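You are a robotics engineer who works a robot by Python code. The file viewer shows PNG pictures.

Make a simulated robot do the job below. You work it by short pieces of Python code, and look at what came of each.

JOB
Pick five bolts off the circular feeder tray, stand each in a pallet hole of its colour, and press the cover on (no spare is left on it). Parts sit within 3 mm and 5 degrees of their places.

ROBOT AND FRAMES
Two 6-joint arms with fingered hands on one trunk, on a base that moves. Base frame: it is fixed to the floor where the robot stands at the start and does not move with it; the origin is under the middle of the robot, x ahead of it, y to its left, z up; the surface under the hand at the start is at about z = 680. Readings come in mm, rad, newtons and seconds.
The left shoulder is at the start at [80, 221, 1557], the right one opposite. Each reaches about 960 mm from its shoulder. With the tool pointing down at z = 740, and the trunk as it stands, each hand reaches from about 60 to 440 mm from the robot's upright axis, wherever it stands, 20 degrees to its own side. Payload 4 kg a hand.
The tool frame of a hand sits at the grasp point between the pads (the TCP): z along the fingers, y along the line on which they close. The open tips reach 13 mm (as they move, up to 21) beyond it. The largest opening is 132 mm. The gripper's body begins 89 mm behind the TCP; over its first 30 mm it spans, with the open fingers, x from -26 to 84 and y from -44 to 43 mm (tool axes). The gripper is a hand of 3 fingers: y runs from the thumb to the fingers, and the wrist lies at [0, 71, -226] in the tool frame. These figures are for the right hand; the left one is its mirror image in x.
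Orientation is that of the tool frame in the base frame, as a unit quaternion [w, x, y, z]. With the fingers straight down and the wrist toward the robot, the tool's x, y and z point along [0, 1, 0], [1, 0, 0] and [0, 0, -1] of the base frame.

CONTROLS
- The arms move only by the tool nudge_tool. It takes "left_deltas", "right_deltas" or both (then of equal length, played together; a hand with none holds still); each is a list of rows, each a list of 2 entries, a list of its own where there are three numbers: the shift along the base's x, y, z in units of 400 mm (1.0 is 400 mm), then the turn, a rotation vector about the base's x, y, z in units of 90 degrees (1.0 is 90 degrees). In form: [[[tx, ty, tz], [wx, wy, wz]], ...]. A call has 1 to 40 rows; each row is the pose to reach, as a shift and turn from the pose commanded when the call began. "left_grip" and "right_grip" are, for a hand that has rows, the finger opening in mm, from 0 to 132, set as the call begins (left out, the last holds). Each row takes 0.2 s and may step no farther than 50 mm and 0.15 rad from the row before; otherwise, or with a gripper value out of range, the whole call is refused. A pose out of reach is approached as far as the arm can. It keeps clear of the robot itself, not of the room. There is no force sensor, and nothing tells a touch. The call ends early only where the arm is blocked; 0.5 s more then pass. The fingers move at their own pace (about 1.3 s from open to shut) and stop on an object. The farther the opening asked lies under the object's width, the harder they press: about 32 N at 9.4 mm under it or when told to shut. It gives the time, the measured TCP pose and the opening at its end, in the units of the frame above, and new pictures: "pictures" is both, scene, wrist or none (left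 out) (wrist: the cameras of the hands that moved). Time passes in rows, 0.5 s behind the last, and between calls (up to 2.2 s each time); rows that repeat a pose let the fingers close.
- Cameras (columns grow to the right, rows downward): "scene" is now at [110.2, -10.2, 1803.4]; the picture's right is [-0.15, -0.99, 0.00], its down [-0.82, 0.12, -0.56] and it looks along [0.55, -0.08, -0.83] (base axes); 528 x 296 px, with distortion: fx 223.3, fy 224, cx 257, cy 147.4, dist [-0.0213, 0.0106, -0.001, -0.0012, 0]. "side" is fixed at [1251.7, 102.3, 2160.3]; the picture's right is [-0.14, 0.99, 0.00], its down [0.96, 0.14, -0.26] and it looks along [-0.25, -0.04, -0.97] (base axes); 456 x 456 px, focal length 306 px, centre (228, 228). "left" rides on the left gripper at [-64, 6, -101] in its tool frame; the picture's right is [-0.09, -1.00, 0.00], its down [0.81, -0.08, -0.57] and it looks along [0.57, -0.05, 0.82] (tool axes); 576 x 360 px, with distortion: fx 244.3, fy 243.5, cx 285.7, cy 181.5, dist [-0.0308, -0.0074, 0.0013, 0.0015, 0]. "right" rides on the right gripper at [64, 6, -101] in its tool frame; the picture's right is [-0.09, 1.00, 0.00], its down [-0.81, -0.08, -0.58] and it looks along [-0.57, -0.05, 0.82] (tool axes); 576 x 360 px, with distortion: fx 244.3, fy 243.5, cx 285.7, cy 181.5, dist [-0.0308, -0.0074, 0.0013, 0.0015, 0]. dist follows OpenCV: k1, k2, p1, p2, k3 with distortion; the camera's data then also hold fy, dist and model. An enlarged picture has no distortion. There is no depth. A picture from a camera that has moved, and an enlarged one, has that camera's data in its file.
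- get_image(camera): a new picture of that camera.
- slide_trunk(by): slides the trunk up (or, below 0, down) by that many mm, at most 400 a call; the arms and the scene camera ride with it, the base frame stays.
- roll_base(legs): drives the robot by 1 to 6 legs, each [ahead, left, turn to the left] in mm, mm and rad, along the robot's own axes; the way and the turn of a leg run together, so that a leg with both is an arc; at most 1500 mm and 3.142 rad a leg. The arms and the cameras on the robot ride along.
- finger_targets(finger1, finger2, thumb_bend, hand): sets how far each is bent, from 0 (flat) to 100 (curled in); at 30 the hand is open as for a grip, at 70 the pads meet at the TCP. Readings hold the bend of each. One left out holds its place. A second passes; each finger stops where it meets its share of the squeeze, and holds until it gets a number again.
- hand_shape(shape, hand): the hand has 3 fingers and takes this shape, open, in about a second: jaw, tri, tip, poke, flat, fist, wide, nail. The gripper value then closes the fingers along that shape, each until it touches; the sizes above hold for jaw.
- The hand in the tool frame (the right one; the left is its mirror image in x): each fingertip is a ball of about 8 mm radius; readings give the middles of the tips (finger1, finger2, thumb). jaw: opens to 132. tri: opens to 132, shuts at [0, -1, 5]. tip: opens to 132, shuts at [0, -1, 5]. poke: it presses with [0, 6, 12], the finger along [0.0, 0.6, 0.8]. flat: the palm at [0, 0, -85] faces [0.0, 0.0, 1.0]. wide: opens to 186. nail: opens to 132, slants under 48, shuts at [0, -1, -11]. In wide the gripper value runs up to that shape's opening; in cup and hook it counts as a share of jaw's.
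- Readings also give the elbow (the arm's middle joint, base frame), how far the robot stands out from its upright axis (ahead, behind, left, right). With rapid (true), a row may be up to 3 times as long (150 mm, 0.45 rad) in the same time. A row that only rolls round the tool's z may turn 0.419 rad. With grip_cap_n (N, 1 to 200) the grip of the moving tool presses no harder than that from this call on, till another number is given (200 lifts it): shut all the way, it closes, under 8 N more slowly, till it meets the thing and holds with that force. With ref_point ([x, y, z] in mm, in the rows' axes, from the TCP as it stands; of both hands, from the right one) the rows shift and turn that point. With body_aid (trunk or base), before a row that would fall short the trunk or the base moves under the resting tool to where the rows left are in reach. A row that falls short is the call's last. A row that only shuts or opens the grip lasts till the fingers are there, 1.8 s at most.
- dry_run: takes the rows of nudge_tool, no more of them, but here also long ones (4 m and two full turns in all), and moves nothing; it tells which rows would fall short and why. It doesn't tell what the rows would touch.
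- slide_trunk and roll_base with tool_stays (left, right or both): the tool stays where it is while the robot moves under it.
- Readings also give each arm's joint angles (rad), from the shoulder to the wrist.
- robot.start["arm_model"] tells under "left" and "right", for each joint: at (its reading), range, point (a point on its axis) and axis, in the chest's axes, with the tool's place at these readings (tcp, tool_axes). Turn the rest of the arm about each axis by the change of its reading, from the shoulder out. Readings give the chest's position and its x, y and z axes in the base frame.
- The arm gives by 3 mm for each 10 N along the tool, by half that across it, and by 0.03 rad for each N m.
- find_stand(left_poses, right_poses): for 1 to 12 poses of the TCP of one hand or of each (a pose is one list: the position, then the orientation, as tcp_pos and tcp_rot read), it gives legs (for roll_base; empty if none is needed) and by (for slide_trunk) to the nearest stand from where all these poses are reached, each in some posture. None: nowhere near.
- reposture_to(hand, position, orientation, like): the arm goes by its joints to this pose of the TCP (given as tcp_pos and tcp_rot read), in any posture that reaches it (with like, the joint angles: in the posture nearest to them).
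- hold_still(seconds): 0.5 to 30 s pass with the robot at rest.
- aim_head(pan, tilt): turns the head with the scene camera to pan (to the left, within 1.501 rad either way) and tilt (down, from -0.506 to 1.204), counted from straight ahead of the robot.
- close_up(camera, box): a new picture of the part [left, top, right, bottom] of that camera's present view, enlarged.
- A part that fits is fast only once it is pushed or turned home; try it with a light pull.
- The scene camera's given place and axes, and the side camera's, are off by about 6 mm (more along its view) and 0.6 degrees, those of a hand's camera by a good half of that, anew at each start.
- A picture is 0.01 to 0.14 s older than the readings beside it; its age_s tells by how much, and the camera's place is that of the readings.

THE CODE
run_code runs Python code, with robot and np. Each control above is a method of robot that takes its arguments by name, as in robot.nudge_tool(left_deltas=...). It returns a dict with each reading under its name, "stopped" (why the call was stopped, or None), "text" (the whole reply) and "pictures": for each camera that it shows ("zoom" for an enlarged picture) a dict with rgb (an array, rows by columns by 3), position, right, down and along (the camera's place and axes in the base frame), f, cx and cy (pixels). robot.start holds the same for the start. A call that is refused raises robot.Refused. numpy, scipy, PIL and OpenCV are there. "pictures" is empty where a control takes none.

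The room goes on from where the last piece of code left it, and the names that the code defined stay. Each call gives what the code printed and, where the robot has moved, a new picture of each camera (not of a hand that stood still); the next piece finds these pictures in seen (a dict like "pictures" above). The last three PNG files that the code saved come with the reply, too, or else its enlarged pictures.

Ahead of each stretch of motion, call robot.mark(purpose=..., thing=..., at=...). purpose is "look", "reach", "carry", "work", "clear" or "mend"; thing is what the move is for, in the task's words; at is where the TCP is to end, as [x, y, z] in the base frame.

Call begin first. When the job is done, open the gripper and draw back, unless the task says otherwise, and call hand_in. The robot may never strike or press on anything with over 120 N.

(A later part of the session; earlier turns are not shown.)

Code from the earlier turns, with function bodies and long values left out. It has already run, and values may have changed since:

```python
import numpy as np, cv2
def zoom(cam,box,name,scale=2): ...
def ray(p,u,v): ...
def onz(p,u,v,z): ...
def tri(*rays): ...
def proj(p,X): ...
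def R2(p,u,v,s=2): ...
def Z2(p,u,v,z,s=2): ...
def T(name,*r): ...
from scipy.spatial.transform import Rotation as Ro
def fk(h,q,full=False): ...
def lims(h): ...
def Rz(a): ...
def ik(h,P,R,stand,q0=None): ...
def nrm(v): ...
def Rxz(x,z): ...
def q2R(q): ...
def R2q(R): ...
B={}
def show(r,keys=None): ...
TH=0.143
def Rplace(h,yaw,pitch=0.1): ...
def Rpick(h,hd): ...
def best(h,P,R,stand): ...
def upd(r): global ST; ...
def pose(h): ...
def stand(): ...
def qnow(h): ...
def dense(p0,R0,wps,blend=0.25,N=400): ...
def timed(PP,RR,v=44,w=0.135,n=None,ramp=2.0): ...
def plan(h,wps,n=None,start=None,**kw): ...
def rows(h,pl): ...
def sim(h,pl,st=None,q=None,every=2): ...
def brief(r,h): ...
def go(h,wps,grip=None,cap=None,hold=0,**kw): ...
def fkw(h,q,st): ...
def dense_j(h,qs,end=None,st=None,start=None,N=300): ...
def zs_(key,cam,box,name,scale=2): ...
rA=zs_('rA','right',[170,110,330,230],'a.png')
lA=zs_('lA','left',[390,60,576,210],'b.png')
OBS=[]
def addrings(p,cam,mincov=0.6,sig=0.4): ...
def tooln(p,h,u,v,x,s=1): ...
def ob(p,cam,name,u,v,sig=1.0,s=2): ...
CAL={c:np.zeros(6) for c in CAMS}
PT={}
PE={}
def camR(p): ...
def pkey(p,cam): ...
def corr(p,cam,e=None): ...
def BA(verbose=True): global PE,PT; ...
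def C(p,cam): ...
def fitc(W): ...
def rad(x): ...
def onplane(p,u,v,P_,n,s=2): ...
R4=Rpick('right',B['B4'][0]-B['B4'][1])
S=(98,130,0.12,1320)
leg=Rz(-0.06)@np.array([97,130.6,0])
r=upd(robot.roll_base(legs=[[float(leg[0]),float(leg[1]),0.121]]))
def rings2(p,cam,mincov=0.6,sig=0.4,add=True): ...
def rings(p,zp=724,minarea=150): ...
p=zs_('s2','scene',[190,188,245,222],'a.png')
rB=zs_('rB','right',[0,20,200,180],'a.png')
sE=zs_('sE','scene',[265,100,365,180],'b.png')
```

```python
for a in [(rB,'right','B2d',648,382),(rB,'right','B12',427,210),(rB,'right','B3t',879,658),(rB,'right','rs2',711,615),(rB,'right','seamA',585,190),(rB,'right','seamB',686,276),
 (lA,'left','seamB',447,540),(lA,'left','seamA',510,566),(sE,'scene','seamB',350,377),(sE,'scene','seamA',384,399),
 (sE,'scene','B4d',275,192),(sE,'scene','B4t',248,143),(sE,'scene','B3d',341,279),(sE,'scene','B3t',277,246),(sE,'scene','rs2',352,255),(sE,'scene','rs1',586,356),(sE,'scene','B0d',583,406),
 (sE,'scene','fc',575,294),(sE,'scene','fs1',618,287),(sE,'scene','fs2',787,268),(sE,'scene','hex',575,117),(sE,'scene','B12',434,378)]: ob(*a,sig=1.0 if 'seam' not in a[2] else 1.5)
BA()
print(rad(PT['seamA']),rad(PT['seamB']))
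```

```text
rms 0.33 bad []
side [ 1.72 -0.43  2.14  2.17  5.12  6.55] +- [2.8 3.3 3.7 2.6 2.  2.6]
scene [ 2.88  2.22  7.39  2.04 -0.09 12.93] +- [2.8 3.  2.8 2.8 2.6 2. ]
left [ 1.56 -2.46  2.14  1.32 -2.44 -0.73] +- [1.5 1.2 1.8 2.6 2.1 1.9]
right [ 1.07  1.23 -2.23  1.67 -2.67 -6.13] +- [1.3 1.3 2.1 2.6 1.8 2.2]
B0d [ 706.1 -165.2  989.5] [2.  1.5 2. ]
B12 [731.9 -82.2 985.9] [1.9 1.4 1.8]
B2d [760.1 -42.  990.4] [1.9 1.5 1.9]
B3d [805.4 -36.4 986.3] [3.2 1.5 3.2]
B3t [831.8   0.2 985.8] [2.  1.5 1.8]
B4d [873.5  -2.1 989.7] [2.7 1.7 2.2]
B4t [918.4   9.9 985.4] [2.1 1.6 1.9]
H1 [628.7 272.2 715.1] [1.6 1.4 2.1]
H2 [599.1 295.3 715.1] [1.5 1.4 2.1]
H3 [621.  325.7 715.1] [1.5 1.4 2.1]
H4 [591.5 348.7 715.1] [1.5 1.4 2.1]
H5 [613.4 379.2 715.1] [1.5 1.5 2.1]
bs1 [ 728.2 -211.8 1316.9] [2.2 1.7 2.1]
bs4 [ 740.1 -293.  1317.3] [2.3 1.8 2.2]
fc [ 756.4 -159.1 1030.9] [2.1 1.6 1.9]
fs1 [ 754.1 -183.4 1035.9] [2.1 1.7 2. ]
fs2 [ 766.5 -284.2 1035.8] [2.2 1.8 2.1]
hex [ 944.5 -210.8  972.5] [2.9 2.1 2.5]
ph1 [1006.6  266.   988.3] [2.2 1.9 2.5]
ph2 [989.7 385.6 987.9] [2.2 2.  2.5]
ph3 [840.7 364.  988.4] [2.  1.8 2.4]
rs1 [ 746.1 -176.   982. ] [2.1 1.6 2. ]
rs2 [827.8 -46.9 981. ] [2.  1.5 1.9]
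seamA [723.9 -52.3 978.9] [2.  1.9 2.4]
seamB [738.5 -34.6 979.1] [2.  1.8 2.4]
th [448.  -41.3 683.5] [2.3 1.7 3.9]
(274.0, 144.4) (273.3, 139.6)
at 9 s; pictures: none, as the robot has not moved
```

```python
robot.mark(purpose='reach',thing='red bolt',at=[888,2,995])
upd(robot.hand_shape(shape='jaw',hand='right'))
r=go('right',[((852,20,1076),R4)],grip=25)
rC0=zs_('rC0','right',[190,60,380,250],'a.png')
r=upd(robot.slide_trunk(by=-235,tool_stays='right'));brief(r,['left','right'])
rC=zs_('rC','right',[190,60,380,250],'b.png')
```

```text
stopped None t 11.8
right [851.7, 22.7, 1076.6] [-0.001, -0.126, 0.992, 0.001] w 32.8 [[12.3, 23.0, 4.0], [-11.9, 22.8, 4.6], [0.6, -22.4, 3.4]] [61.0, 61.0, 61.0] q [-0.143, 0.864, 0.0, 0.705, -0.696, -1.576, -1.559]
base [94.7, 128.3, 0.122] chest [98.8, 129.4, 1556.8]
stopped None t 16.1
left [550.3, 473.4, 902.1] [0.669, -0.046, 0.74, 0.041] w 27.0 [[-11.5, 21.2, -11.3], [12.0, 20.6, -10.9], [0.3, -23.8, -11.9]] [67.0, 67.0, 48.0] q [0.632, -0.4, 0.0, 1.977, 1.491, -1.333, 0.089]
right [852.0, 22.5, 1076.8] [0.0, -0.126, 0.992, 0.0] w 24.8 [[12.5, 20.9, 5.3], [-12.4, 21.1, 5.2], [0.7, -22.1, 4.7]] [62.0, 62.0, 63.0] q [-0.143, 1.021, 0.0, 1.094, -0.778, -1.986, -1.932]
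base [94.7, 128.3, 0.122] chest [100.1, 128.7, 1323.0]
at 16 s; pictures: scene, right, left, side, a.png, b.png
```

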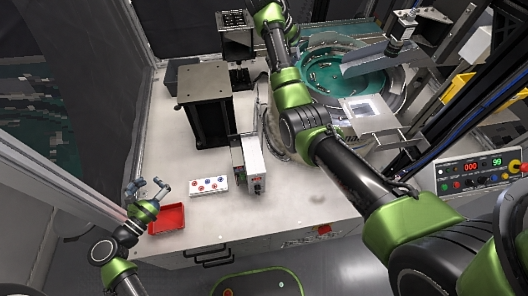

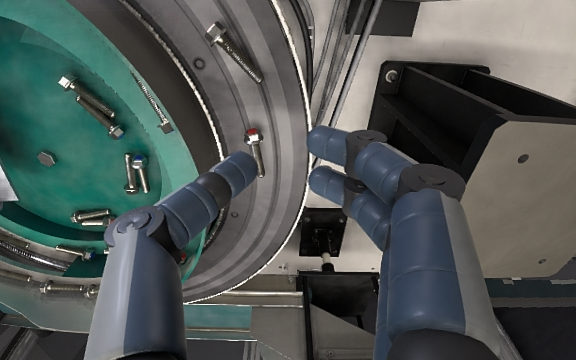

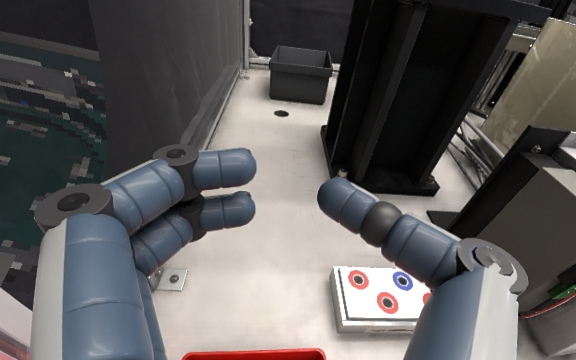

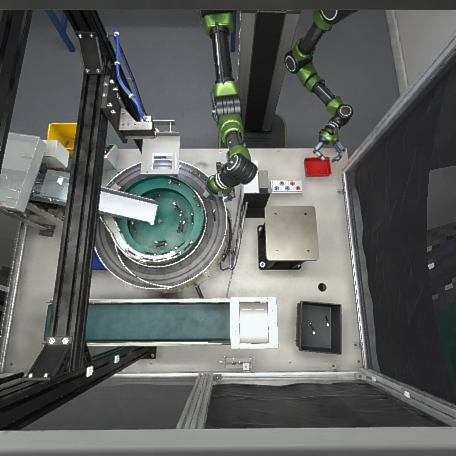

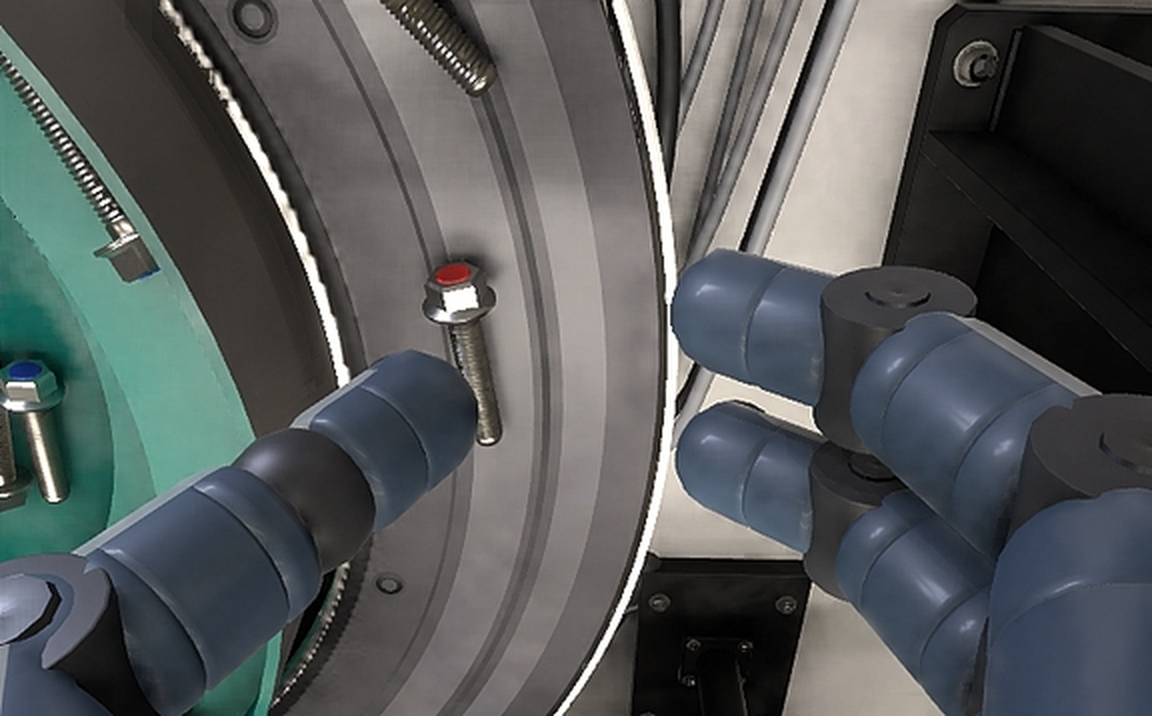

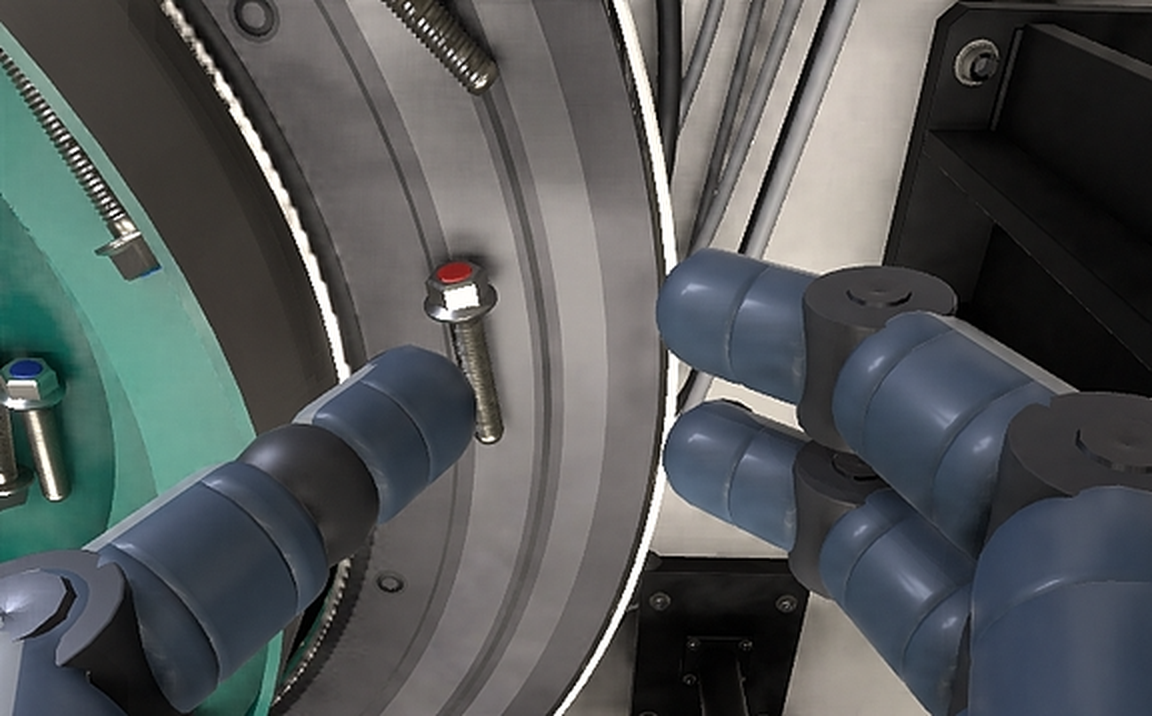

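```python
for a in [(rC,'right','B4d',454,272),(rC,'right','B4t',489,436),(rC,'right','B3t',484,83),(rC,'right','rs2',254,17)]: ob(*a)
p=zs_('l3','left',[320,255,440,335],'a.png');rings2(p,'left')
p=zs_('s3','scene',[185,170,232,200],'a.png');rings2(p,'scene')
BA('BHr')
rCc=corr(rC,'right')
for nm,u,v,x in [('t tip',415,400,0),('t DIP',308,490,0),('t PIP cap',28,605,12),('t outer a',297,420,0),('t outer b',205,470,0),('t outer c',90,548,0),('f1 tip',710,310,12),('f1 DIP',880,292,22),('f1 PIP',1125,437,24),('f2 tip',712,455,-12)]:
    print(nm,tooln(rCc,'right',u,v,x,2))
for q in [(0,192),(110,295),(200,410),(250,470),(275,690)]:
    print(q,rad(Z2(rCc,*q,1021)))
```

```text
left H4 [591.01 347.62 715.1 ] d [-0.46 -1.13] 12.05 1.0
left H5 [612.97 378.12 715.1 ] d [-0.42 -1.05] 12.04 1.0
left H3 [620.66 324.49 715.1 ] d [-0.39 -1.19] 12.01 1.0
scene H4 [590.73 349.15 715.1 ] d [-0.74  0.4 ] 12.0 1.0
scene H2 [598.35 295.68 715.1 ] d [-0.77  0.43] 11.95 1.0
scene H5 [612.7  379.54 715.1 ] d [-0.7   0.37] 12.03 1.0
scene H3 [620.31 326.07 715.1 ] d [-0.74  0.39] 11.91 1.0
scene H1 [627.91 272.56 715.1 ] d [-0.8   0.36] 11.84 1.0
rms 0.33 bad []
side [ 1.39 -0.54  4.56  3.31  5.24  6.67] +- [2.7 3.3 3.2 2.5 1.9 2.4]
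scene [ 3.64  1.35  8.78  0.92 -0.38 13.22] +- [2.6 2.6 2.6 2.5 2.5 1.8]
left [ 2.19 -3.09  2.15 -0.27 -1.96 -0.4 ] +- [1.5 0.9 1.8 2.1 1.9 1.7]
right [ 1.27  1.34 -2.84  3.04 -3.38 -5.8 ] +- [1.3 1.2 2.2 2.4 1.7 2. ]
B0d [ 705.2 -165.1  990.2] [1.9 1.5 1.9]
B12 [730.9 -82.2 986.6] [1.8 1.4 1.8]
B2d [759.1 -42.1 991. ] [1.8 1.5 1.9]
B3d [804.  -36.6 987.2] [3.1 1.5 3.2]
B3t [830.7  -0.1 986.3] [1.7 1.4 1.8]
B4d [870.8  -2.3 990.5] [1.9 1.5 2. ]
B4t [916.7   9.7 985.4] [1.8 1.5 1.8]
H1 [627.7 271.4 716.6] [1.5 1.3 1.8]
H2 [598.2 294.4 716.6] [1.4 1.3 1.8]
H3 [620.1 324.8 716.6] [1.4 1.4 1.8]
H4 [590.6 347.8 716.6] [1.4 1.4 1.8]
H5 [612.5 378.1 716.6] [1.4 1.4 1.8]
rs1 [ 745.  -175.9  982.5] [1.9 1.6 1.9]
rs2 [826.8 -47.1 981.6] [1.8 1.5 1.9]
t tip [  0.   -23.56  11.13]
t DIP [  0.   -34.33  -9.76]
t PIP cap [ 12.   -49.68 -41.89]
t outer a [  0.   -40.51   7.95]
t outer b [  0.   -50.28  -3.39]
t outer c [  0.   -59.36 -18.74]
f1 tip [12.   19.63  8.58]
f1 DIP [ 22.    36.21 -10.76]
f1 PIP [ 24.    46.19 -44.03]
f2 tip [-12.    19.74   8.71]
(0, 192) (159.6, 125.1)
(110, 295) (165.1, 116.8)
(200, 410) (170.1, 107.4)
(250, 470) (175.8, 102.1)
(275, 690) (178.5, 78.9)
at 16 s; pictures: a.png
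```

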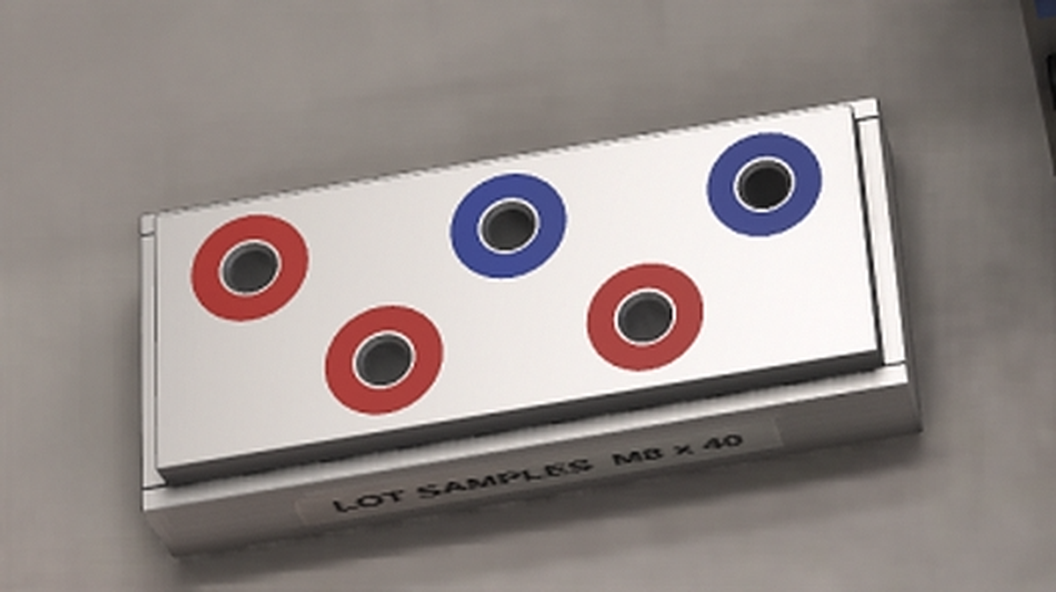

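```python
a4=nrm(PT['B4d']-PT['B4t']);R4=Rpick('right',a4);g4=PT['B4d']-16.5*a4;print(g4,rad(g4))
t4=g4+22.2*R4[:,1]
robot.mark(purpose='reach',thing='red bolt',at=[float(t4[0]),float(t4[1]),997])
r=go('right',[((t4[0]-3,t4[1],1040),R4),((t4[0],t4[1],1016),R4)],grip=56,v=30,hold=1)
rD=zs_('rD','right',[130,80,390,260],'a.png')
sG=zs_('sG','side',[190,175,250,235],'b.png')
```

```text
[886.63   1.82 988.77] (221.8, 105.7)
stopped None t 17.5
right [882.3, 23.8, 1013.6] [0.0, -0.126, 0.992, 0.0] w 56.0 [[12.5, 35.8, 4.8], [-11.7, 35.6, 4.4], [-0.1, -37.8, 4.4]] [53.0, 53.0, 53.0] q [-0.134, 1.052, 0.0, 0.841, -0.724, -1.817, -1.778]
base [94.7, 128.3, 0.122] chest [100.3, 128.7, 1323.0]
at 18 s; pictures: scene, right, side, a.png, b.png
```

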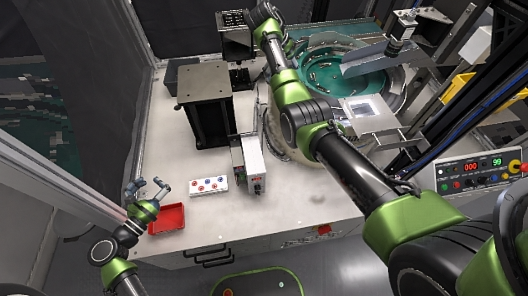

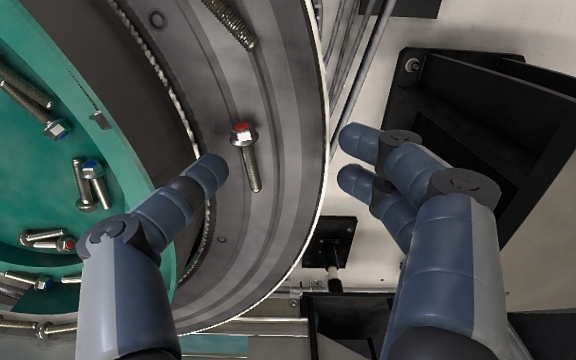

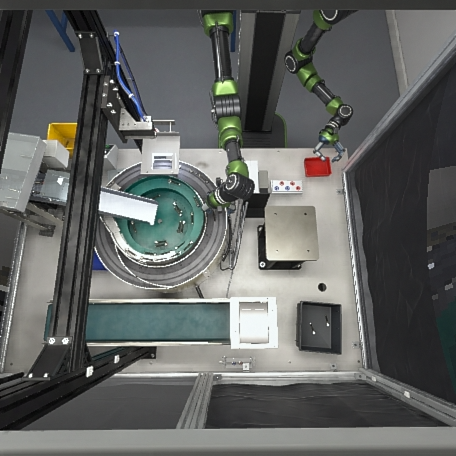

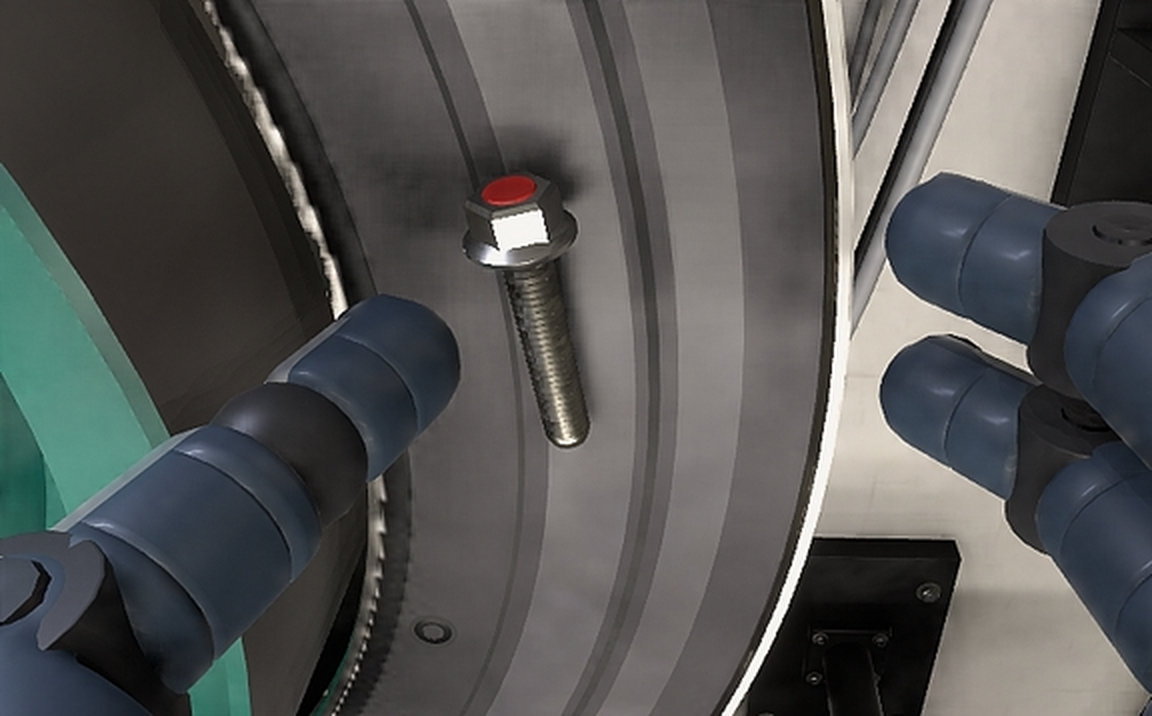

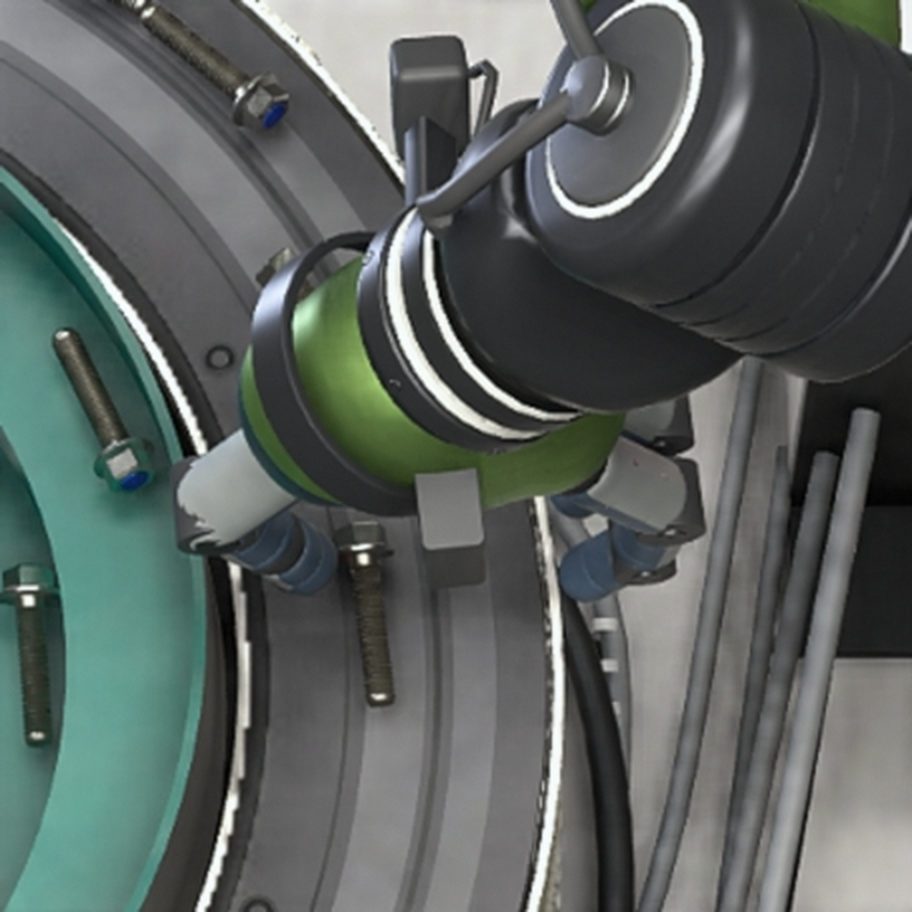

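```python
ob(rD,'right','B4d',509,190);ob(rD,'right','B4t',568,433,1.5);ob(rD,'right','rs3',434,632);ob(rC,'right','rs3',390,582);ob(sG,'side','rs3',259,908,1.5);ob(sG,'side','rs2',219,356)
BA('Br')
rDc=corr(rD,'right');P_,R_=pose('right')
def tl(X,h='right'):
    P_,R_=pose(h);return R_.T@(np.array(X)-P_)
print('dot',tl(PT['B4d']),'tip',tl(PT['B4t']))
sGc=corr(sG,'side')
for q in [(418,472),(476,470),(422,548),(484,546),(484,583)]:
    print('block',[tl(Z2(sGc,*q,z)).round(0) for z in (1120,1140,1160)])
print('wall side',[rad(Z2(sGc,*q,1021.5)) for q in [(160,400),(205,600),(200,720)]])
for z in (1015,1020,1025): print(z,'wall',[rad(Z2(rDc,*q,z)) for q in [(0,160),(90,290),(165,425),(248,690)]])
for nm,u,v,x in [('t tip',405,345,0),('t DIP',292,455,0),('t mid',215,510,0),('t mid2',130,590,0),('t PIP cap',10,585,12)]:
    print(nm,tooln(rDc,'right',u,v,x,2))
```

```text
rms 0.33 bad []
side [ 1.65 -0.5   4.19  3.03  5.14  6.33] +- [2.7 3.3 3.2 2.5 1.9 2.3]
scene [ 3.7   1.37  8.72  1.14 -0.56 12.92] +- [2.6 2.5 2.6 2.5 2.5 1.8]
left [ 2.04 -3.05  2.29 -0.08 -2.18 -0.67] +- [1.4 0.9 1.8 2.1 1.9 1.7]
right [ 1.26  1.24 -2.85  2.13 -3.09 -6.25] +- [1.3 1.2 2.1 2.2 1.6 2. ]
B0d [ 705.6 -165.1  990. ] [1.9 1.5 1.9]
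B12 [731.2 -82.2 986.5] [1.7 1.4 1.8]
B2d [759.4 -42.  990.9] [1.8 1.5 1.8]
B3d [804.3 -36.5 987.2] [3.  1.5 3.2]
B3t [831.    0.  986.2] [1.7 1.4 1.8]
B4d [871.6  -2.2 990.2] [1.8 1.5 2. ]
B4t [917.    9.9 985.3] [1.8 1.5 1.8]
rs1 [ 745.4 -175.8  982.4] [1.9 1.6 1.9]
rs2 [827.  -46.9 981.7] [1.7 1.5 1.8]
rs3 [975.9 -13.3 981.8] [1.9 1.6 1.9]
dot [ 16.89 -22.49  23.36] tip [-30.14 -22.18  28.34]
block [array([ -15.,   -6., -106.]), array([ -22.,   -7., -126.]), array([ -29.,   -7., -146.])]
block [array([ -17.,    7., -106.]), array([ -24.,    7., -126.]), array([ -30.,    6., -146.])]
block [array([ -34.,   -7., -106.]), array([ -41.,   -8., -126.]), array([ -47.,   -8., -146.])]
block [array([ -35.,    7., -106.]), array([ -42.,    7., -126.]), array([ -49.,    6., -146.])]
block [array([ -44.,    6., -106.]), array([ -51.,    6., -126.]), array([ -57.,    5., -146.])]
wall side [(181.4, 120.3), (180.9, 102.7), (180.3, 92.6)]
1015 wall [(175.4, 117.1), (175.2, 111.6), (174.8, 104.9), (174.9, 86.8)]
1020 wall [(179.5, 117.3), (179.3, 112.2), (178.6, 105.9), (177.1, 89.0)]
1025 wall [(183.7, 117.5), (183.3, 112.8), (182.4, 107.0), (179.6, 91.2)]
t tip [  0.   -38.89  11.08]
t DIP [  0.   -46.78 -13.45]
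t mid [  0.   -52.42 -22.96]
t mid2 [  0.   -56.39 -35.03]
t PIP cap [ 12.   -56.39 -46.03]
at 18 s; pictures: none, as the robot has not moved
```

```python
g=robot.get_image(camera='right');print(g.keys());print(g['text'])
def camoff(h):
    p=robot.start['pictures'][h];P_=np.array(robot.start[h+'_tcp_pos']);R_=q2R(robot.start[h+'_tcp_rot'])
    return R_.T@(np.array(p['position'])-P_),R_.T@camR(p)
def tcp_from(p,h):
    o,Rm=camoff(h);R_=camR(p)@Rm.T;return np.array(p['position'])-R_@o,R_
print(camoff('right'),camoff('left'))
for p in (rC0,rC,rD,seen['right'],g['pictures']['right']): print(tcp_from(p,'right')[0],R2q(tcp_from(p,'right')[1]))
```

```text
dict_keys(['stopped', 'text', 'taken', 'pictures'])
taken
(array([  64.  ,    4.91, -101.91]), array([[-0.09, -0.81, -0.57],
       [ 1.  , -0.08, -0.05],
       [-0.  , -0.58,  0.82]])) (array([ -63.8,    6.7, -103. ]), array([[-0.09,  0.82,  0.57],
       [-1.  , -0.07, -0.05],
       [-0.  , -0.57,  0.82]]))
[ 848.97   23.02 1074.96] [np.float64(-0.0002226612181517058), np.float64(-0.12536715144110566), np.float64(0.9921103709412704), np.float64(-0.0001990786263010492)]
[ 849.24   22.9  1075.1 ] [np.float64(0.00013264657908000643), np.float64(-0.1254166581881687), np.float64(0.9921040918512639), np.float64(-0.0003393903004217929)]
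[ 880.69   24.3  1012.71] [np.float64(-0.0005833203502427846), np.float64(-0.12501033637841685), np.float64(0.9921551526758391), np.float64(0.00047807395485139275)]
[ 880.69   24.3  1012.71] [np.float64(-0.0005833203502427846), np.float64(-0.12501033637841685), np.float64(0.9921551526758391), np.float64(0.00047807395485139275)]
[ 880.69   24.3  1012.71] [np.float64(-0.0005833203502427846), np.float64(-0.12501033637841685), np.float64(0.9921551526758391), np.float64(0.00047807395485139275)]
at 18 s; pictures: none, as the robot has not moved
```

```python
r=upd(robot.hold_still(seconds=0.5));brief(r,['right','left'])
for h in ('right','left'):
    p=robot.get_image(camera=h)['pictures'][h];P_,R_=pose(h)
    print(h,R_.T@(np.array(p['position'])-P_),(R_.T@camR(p)).round(4).tolist())
    print('fk',fkw(h,qnow(h),stand())[0]-P_)
```

```text
stopped None t 18.0
right [882.2, 24.0, 1013.7] [0.0, -0.126, 0.992, 0.0] w 56.0 [[12.5, 35.8, 4.8], [-11.7, 35.6, 4.4], [-0.1, -37.8, 4.4]] [53.0, 53.0, 53.0] q [-0.134, 1.052, 0.0, 0.845, -0.724, -1.819, -1.778]
left [550.3, 473.4, 901.8] [0.669, -0.046, 0.741, 0.041] w 27.0 [[-11.5, 21.2, -11.3], [12.0, 20.6, -10.9], [0.3, -23.8, -11.9]] [67.0, 67.0, 48.0] q [0.634, -0.4, 0.0, 1.977, 1.491, -1.333, 0.089]
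base [94.7, 128.3, 0.122] chest [100.3, 128.7, 1323.0]
right [  65.32    5.81 -101.  ] [[-0.0937, -0.8145, -0.5726], [0.9956, -0.0782, -0.0518], [-0.0026, -0.5749, 0.8182]]
fk [-3.78  0.17  7.19]
left [ -66.22    6.54 -100.37] [[-0.0916, 0.8142, 0.5733], [-0.9958, -0.0752, -0.0523], [0.0005, -0.5757, 0.8176]]
fk [-2.24  1.42  4.82]
at 18 s; pictures: scene, side
```

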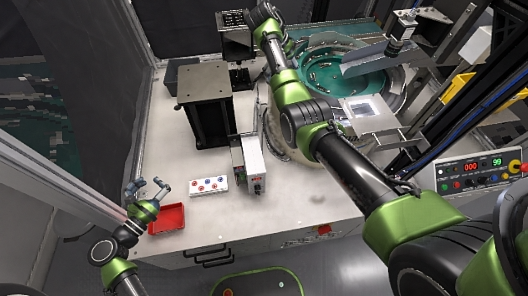

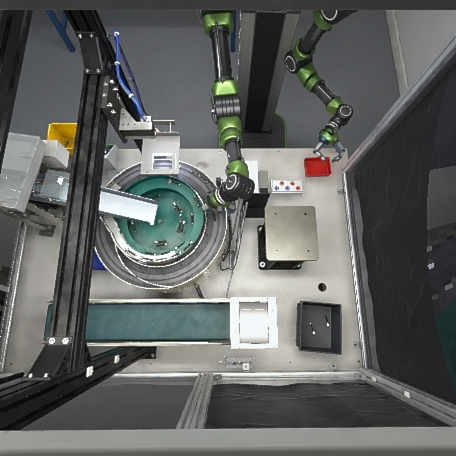

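```python
def mount(h):
    s=1 if h=='right' else -1
    al=nrm([-0.573*s,-0.0522,0.818]);ri=nrm(np.cross([0,0,1],al));ri=ri if ri[1]*s>0 else -ri
    return np.array([64.*s,6,-101]),np.c_[ri,np.cross(al,ri),al]
print(mount('right')[1].round(4).tolist(),mount('left')[1].round(4).tolist())
def tp(p,h):
    o,R=mount(h);e=CAL[h];q=dict(p);q['position']=o+R@e[:3];q['right'],q['down'],q['along']=(R@Ro.from_rotvec(e[3:]/1000).as_matrix()).T;return q
def tcp_from(p,h,pe=True):
    o,Rm=mount(h)
    if pe: p=corr(p,h,PE.get(pkey(p,h),np.zeros(6)))
    R_=camR(p)@Rm.T;return np.array(p['position'])-R_@o,R_
def tpl(p,h,u,v,ax,val,s=2):
    o,d=R2(tp(p,h),u,v,s);return o+d*(val-o[ax])/d[ax]
for k,v in PE.items():print(k[0],np.array(k[1:]),v)
for p in (robot.start['pictures']['right'],rA,rB,rC0,rC,rD): print(tcp_from(p,'right',False)[0],p.get('st',robot.start)['right_tcp_pos'])
Pc,Rc=tcp_from(rD,'right')
print('dot',Rc.T@(PT['B4d']-Pc),'tip',Rc.T@(PT['B4t']-Pc))
for nm,p,u,v,x in [('t',rD,405,345,0),('f1',rD,940,227,12),('f2',rD,930,383,-12),('t',rC,420,402,0),('f1',rC,712,305,12),('f2',rC,714,452,-12),('tmid',rD,215,510,0),('tmid',rD,130,590,0)]:
    print(nm,tpl(p,'right',u,v,0,x))
```

```text
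[[-0.0907, -0.8146, -0.5729], [0.9959, -0.0742, -0.0522], [-0.0, -0.5753, 0.8179]] [[-0.0907, 0.8146, 0.5729], [-0.9959, -0.0742, -0.0522], [0.0, -0.5753, 0.8179]]
left [ 400.2  295.4 1211.5] [ 0.23 -0.04 -0.08 -0.15  1.06 -0.76]
left [ 456.2  468.3 1213. ] [-0.08  0.08  0.03 -0.25 -0.73  0.29]
left [457.  468.5 978.2] [-0.14 -0.06  0.1   0.34 -0.57  0.2 ]
left [ 607.2  157.2 1043.1] [ 0.05 -0.03 -0.04  0.06  0.12  0.16]
right [ 573.3  -94.1 1212.8] [ 0.14 -0.13  0.03  0.3   0.11  0.5 ]
right [ 675.3  105.1 1212.4] [-0.16  0.02 -0.04  0.39 -0.51 -1.11]
right [ 786.    11.8 1177. ] [ 0.14  0.33  0.03 -0.81  0.36 -0.03]
right [ 817.6   13.1 1114.7] [-0.09 -0.14 -0.05  0.25 -0.22  0.1 ]
scene [ 107.5  -10.  1803.5] [-0.02  0.01  0.01 -0.02 -0.26  0.37]
scene [ 110.2  -10.2 1803.4] [ 0.03  0.03 -0.01 -0.42  0.28 -0.29]
scene [ 202.9  130.1 1803.6] [-0.02  0.    0.02  0.06 -0.3   0.29]
scene [ 204.2  131.1 1569. ] [ 0.03 -0.04 -0.    0.41  0.26 -0.13]
[583.19 -91.49 943.31] [584.2, -91.5, 942.4]
[ 637.55  -92.6  1111.79] [638.8, -90.9, 1111.2]
[ 738.81  114.84 1111.38] [738.9, 114.5, 1112.1]
[ 849.21   22.03 1075.86] [851.7, 22.7, 1076.6]
[ 849.49   21.92 1076.01] [852.0, 22.5, 1076.8]
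[ 880.93   23.31 1013.62] [882.3, 23.8, 1013.6]
dot [ 15.15 -22.37  23.28] tip [-31.89 -21.91  28.2 ]
t [  0.   -37.45   7.85]
f1 [12.   34.63  6.79]
f2 [-12.    34.96   7.28]
t [  0.   -21.75   5.61]
f1 [12.   19.36  4.63]
f2 [-12.    19.65   5.5 ]
tmid [  0.   -50.53 -25.31]
tmid [  0.   -54.37 -37.05]
at 18 s; pictures: none, as the robot has not moved
```

```python
def pose(h):
    p=robot.get_image(camera=h)['pictures'][h];return tcp_from(p,h,False)
def raw(h,ds,grip=None,cap=None,rv=None,**kw):
    rw=[[(np.array(d,float)/400).tolist(),[0,0,0] if rv is None else (np.array(rv[i])/(np.pi/2)).tolist()] for i,d in enumerate(ds)]
    a={h+'_deltas':rw};a.update(kw)
    if grip is not None:a[h+'_grip']=grip
    if cap is not None:a['grip_cap_n']=cap
    r=upd(robot.nudge_tool(**a));brief(r,h);print('camtcp',pose(h)[0]);return r
P_,R_=pose('right')
d=R_@np.array([-1.2,1.5,0])
robot.mark(purpose='reach',thing='red bolt',at=[float(P_[0]+d[0]),float(P_[1]+d[1]),994])
raw('right',[d+[0,0,-5],d+[0,0,-12],d+[0,0,-17]])
p=zs_('rE0','right',[130,80,390,260],'a.png')
```

```text
stopped None t 19.1
right [882.5, 25.5, 998.2] [0.0, -0.126, 0.992, 0.0] w 56.0 [[12.5, 35.8, 4.8], [-11.7, 35.6, 4.4], [-0.1, -37.8, 4.4]] [53.0, 53.0, 53.0] q [-0.136, 1.04, 0.0, 0.819, -0.719, -1.792, -1.752]
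base [94.7, 128.3, 0.122] chest [100.3, 128.7, 1323.0]
camtcp [881.76  25.63 998.74]
at 19 s; pictures: scene, right, side, a.png
```

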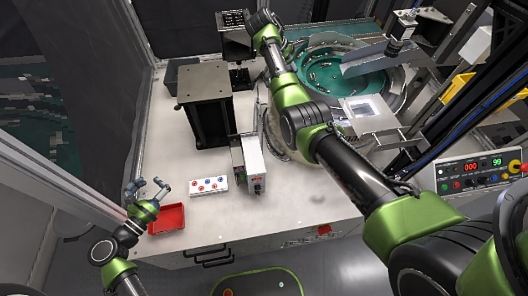

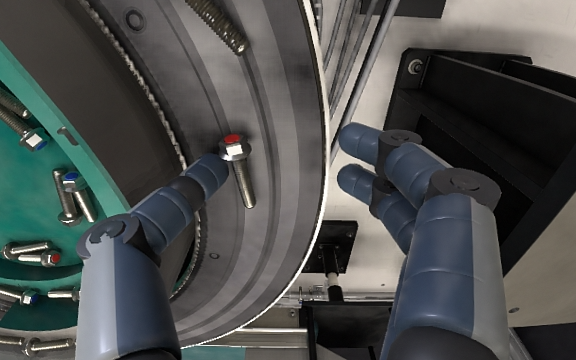

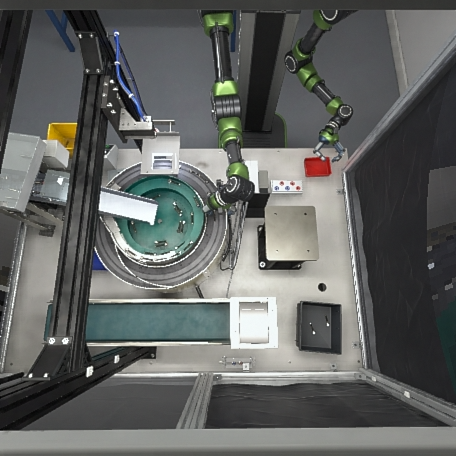

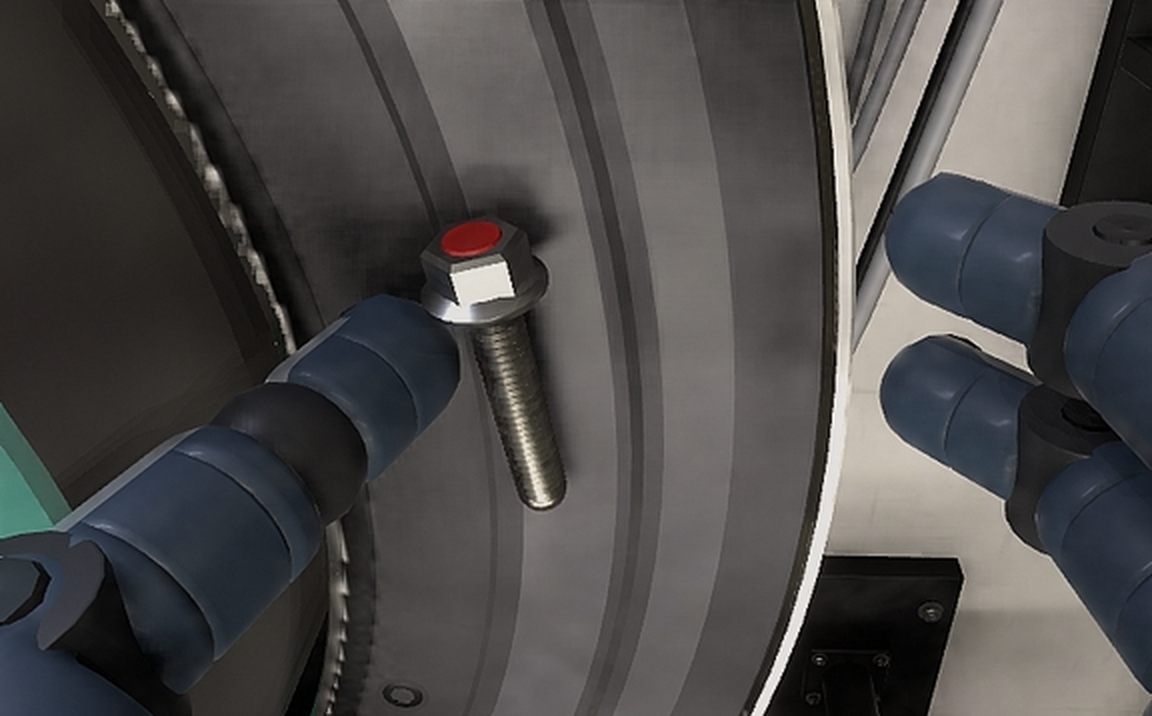

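```python
ob(p,'right','B4d',471,238);ob(p,'right','B4t',543,495,1.5);ob(p,'right','rs3',402,696)
BA('B')
Pc,Rc=tcp_from(p,'right');print('dot',Rc.T@(PT['B4d']-Pc),'tip',Rc.T@(PT['B4t']-Pc),'rs3',Rc.T@(PT['rs3']-Pc))
r=raw('right',[[0,0,-2.5],[0,0,-4.3]]+[[0,0,-4.3]]*7,grip=0,cap=5)
p=zs_('rE1','right',[190,90,380,240],'a.png')
```

```text
rms 0.34 bad []
side [ 1.93 -0.86  4.22  2.64  5.02  6.32] +- [2.7 3.3 3.2 2.5 1.9 2.3]
scene [ 3.56  1.59  8.81  1.48 -0.57 12.73] +- [2.5 2.6 2.6 2.5 2.5 1.8]
left [ 1.92 -2.91  2.38  0.34 -2.3  -0.9 ] +- [1.4 0.9 1.8 2.1 1.9 1.7]
right [ 1.43  0.92 -2.88  1.04 -2.98 -6.6 ] +- [1.3 1.2 2.1 2.2 1.6 2. ]
B0d [ 705.7 -165.   990. ] [1.8 1.5 1.9]
B12 [731.3 -82.  986.5] [1.7 1.4 1.8]
B2d [759.5 -41.9 990.9] [1.7 1.5 1.8]
B3d [804.3 -36.3 987.4] [3.  1.5 3.1]
B3t [831.2   0.2 986.2] [1.7 1.4 1.8]
B4d [871.8  -2.1 990.3] [1.8 1.5 2. ]
B4t [917.2  10.1 985.5] [1.8 1.5 1.8]
dot [ 15.42 -24.57   7.61] tip [-31.58 -24.07  12.34] rs3 [-82.72 -61.1   15.37]
stopped None t 21.5
right [881.9, 25.3, 993.9] [0.0, -0.126, 0.992, 0.0] w 6.4 [[12.2, 16.0, 5.3], [-11.3, 7.3, 5.3], [-0.2, -14.1, 4.0]] [65.0, 70.0, 68.0] q [-0.136, 1.037, 0.0, 0.817, -0.719, -1.787, -1.749]
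base [94.7, 128.3, 0.122] chest [99.9, 128.7, 1323.0]
camtcp [881.06  25.94 995.12]
at 21 s; pictures: scene, right, side, a.png
```

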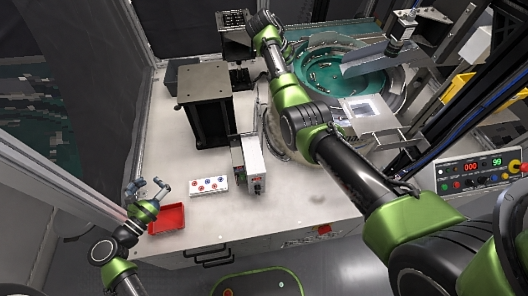

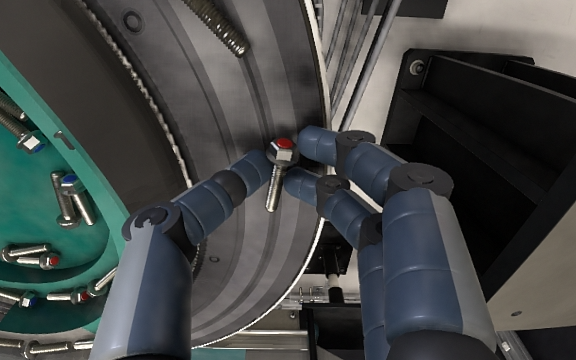

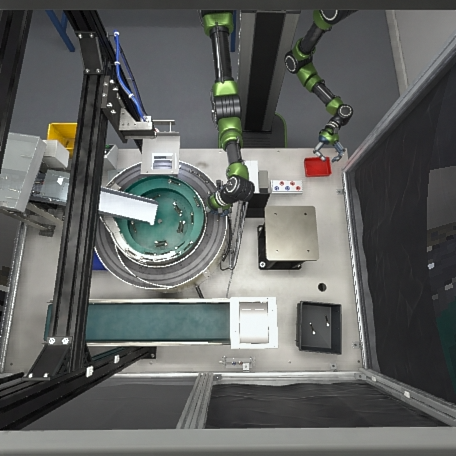

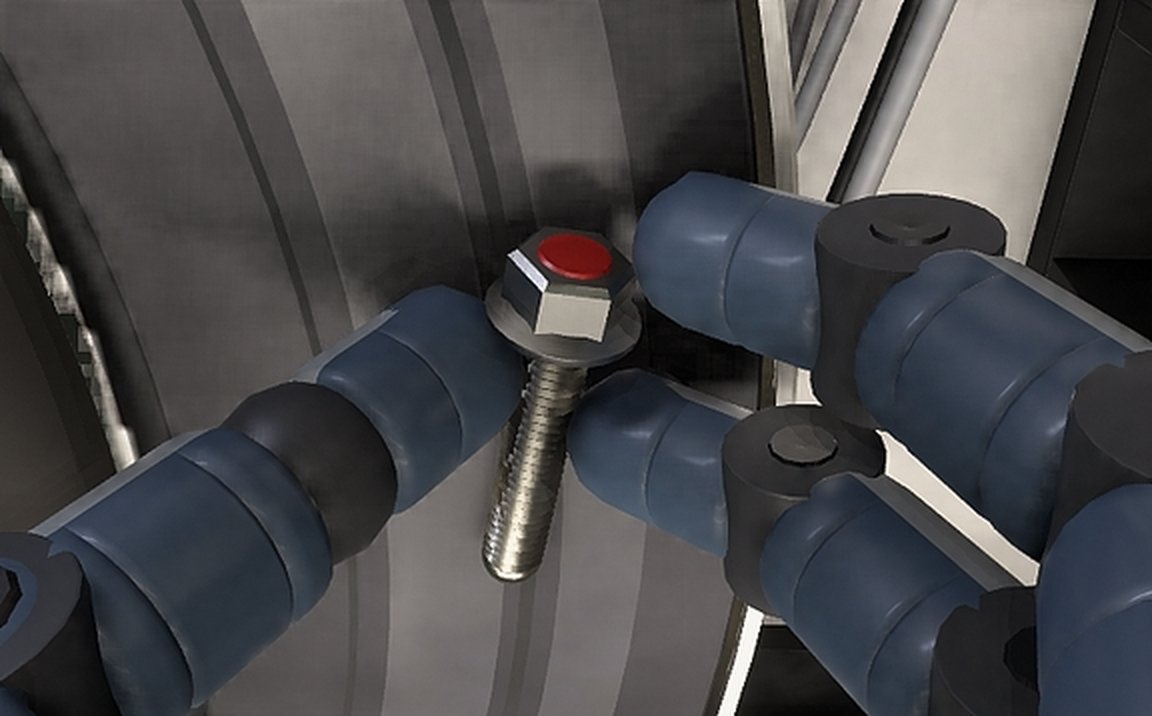

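```python
robot.mark(purpose='carry',thing='red bolt',at=[612,378,745])
r=raw('right',[[0,0,6],[0,0,14],[0,0,24],[0,0,38],[0,0,50],[0,0,56]])
p=zs_('rE2','right',[230,120,340,225],'a.png')
p2=zs_('sE2','side',[200,180,240,220],'b.png')
```

```text
stopped None t 23.3
right [881.6, 24.2, 1051.2] [0.0, -0.126, 0.992, 0.0] w 7.1 [[12.0, 15.1, 4.7], [-12.1, 6.7, 5.7], [0.1, -12.3, 4.3]] [66.0, 70.0, 68.0] q [-0.134, 1.091, 0.0, 0.873, -0.737, -1.869, -1.824]
base [94.7, 128.3, 0.122] chest [100.3, 128.7, 1323.0]
camtcp [ 881.06   24.75 1050.35]
at 23 s; pictures: scene, right, side, a.png, b.png
```

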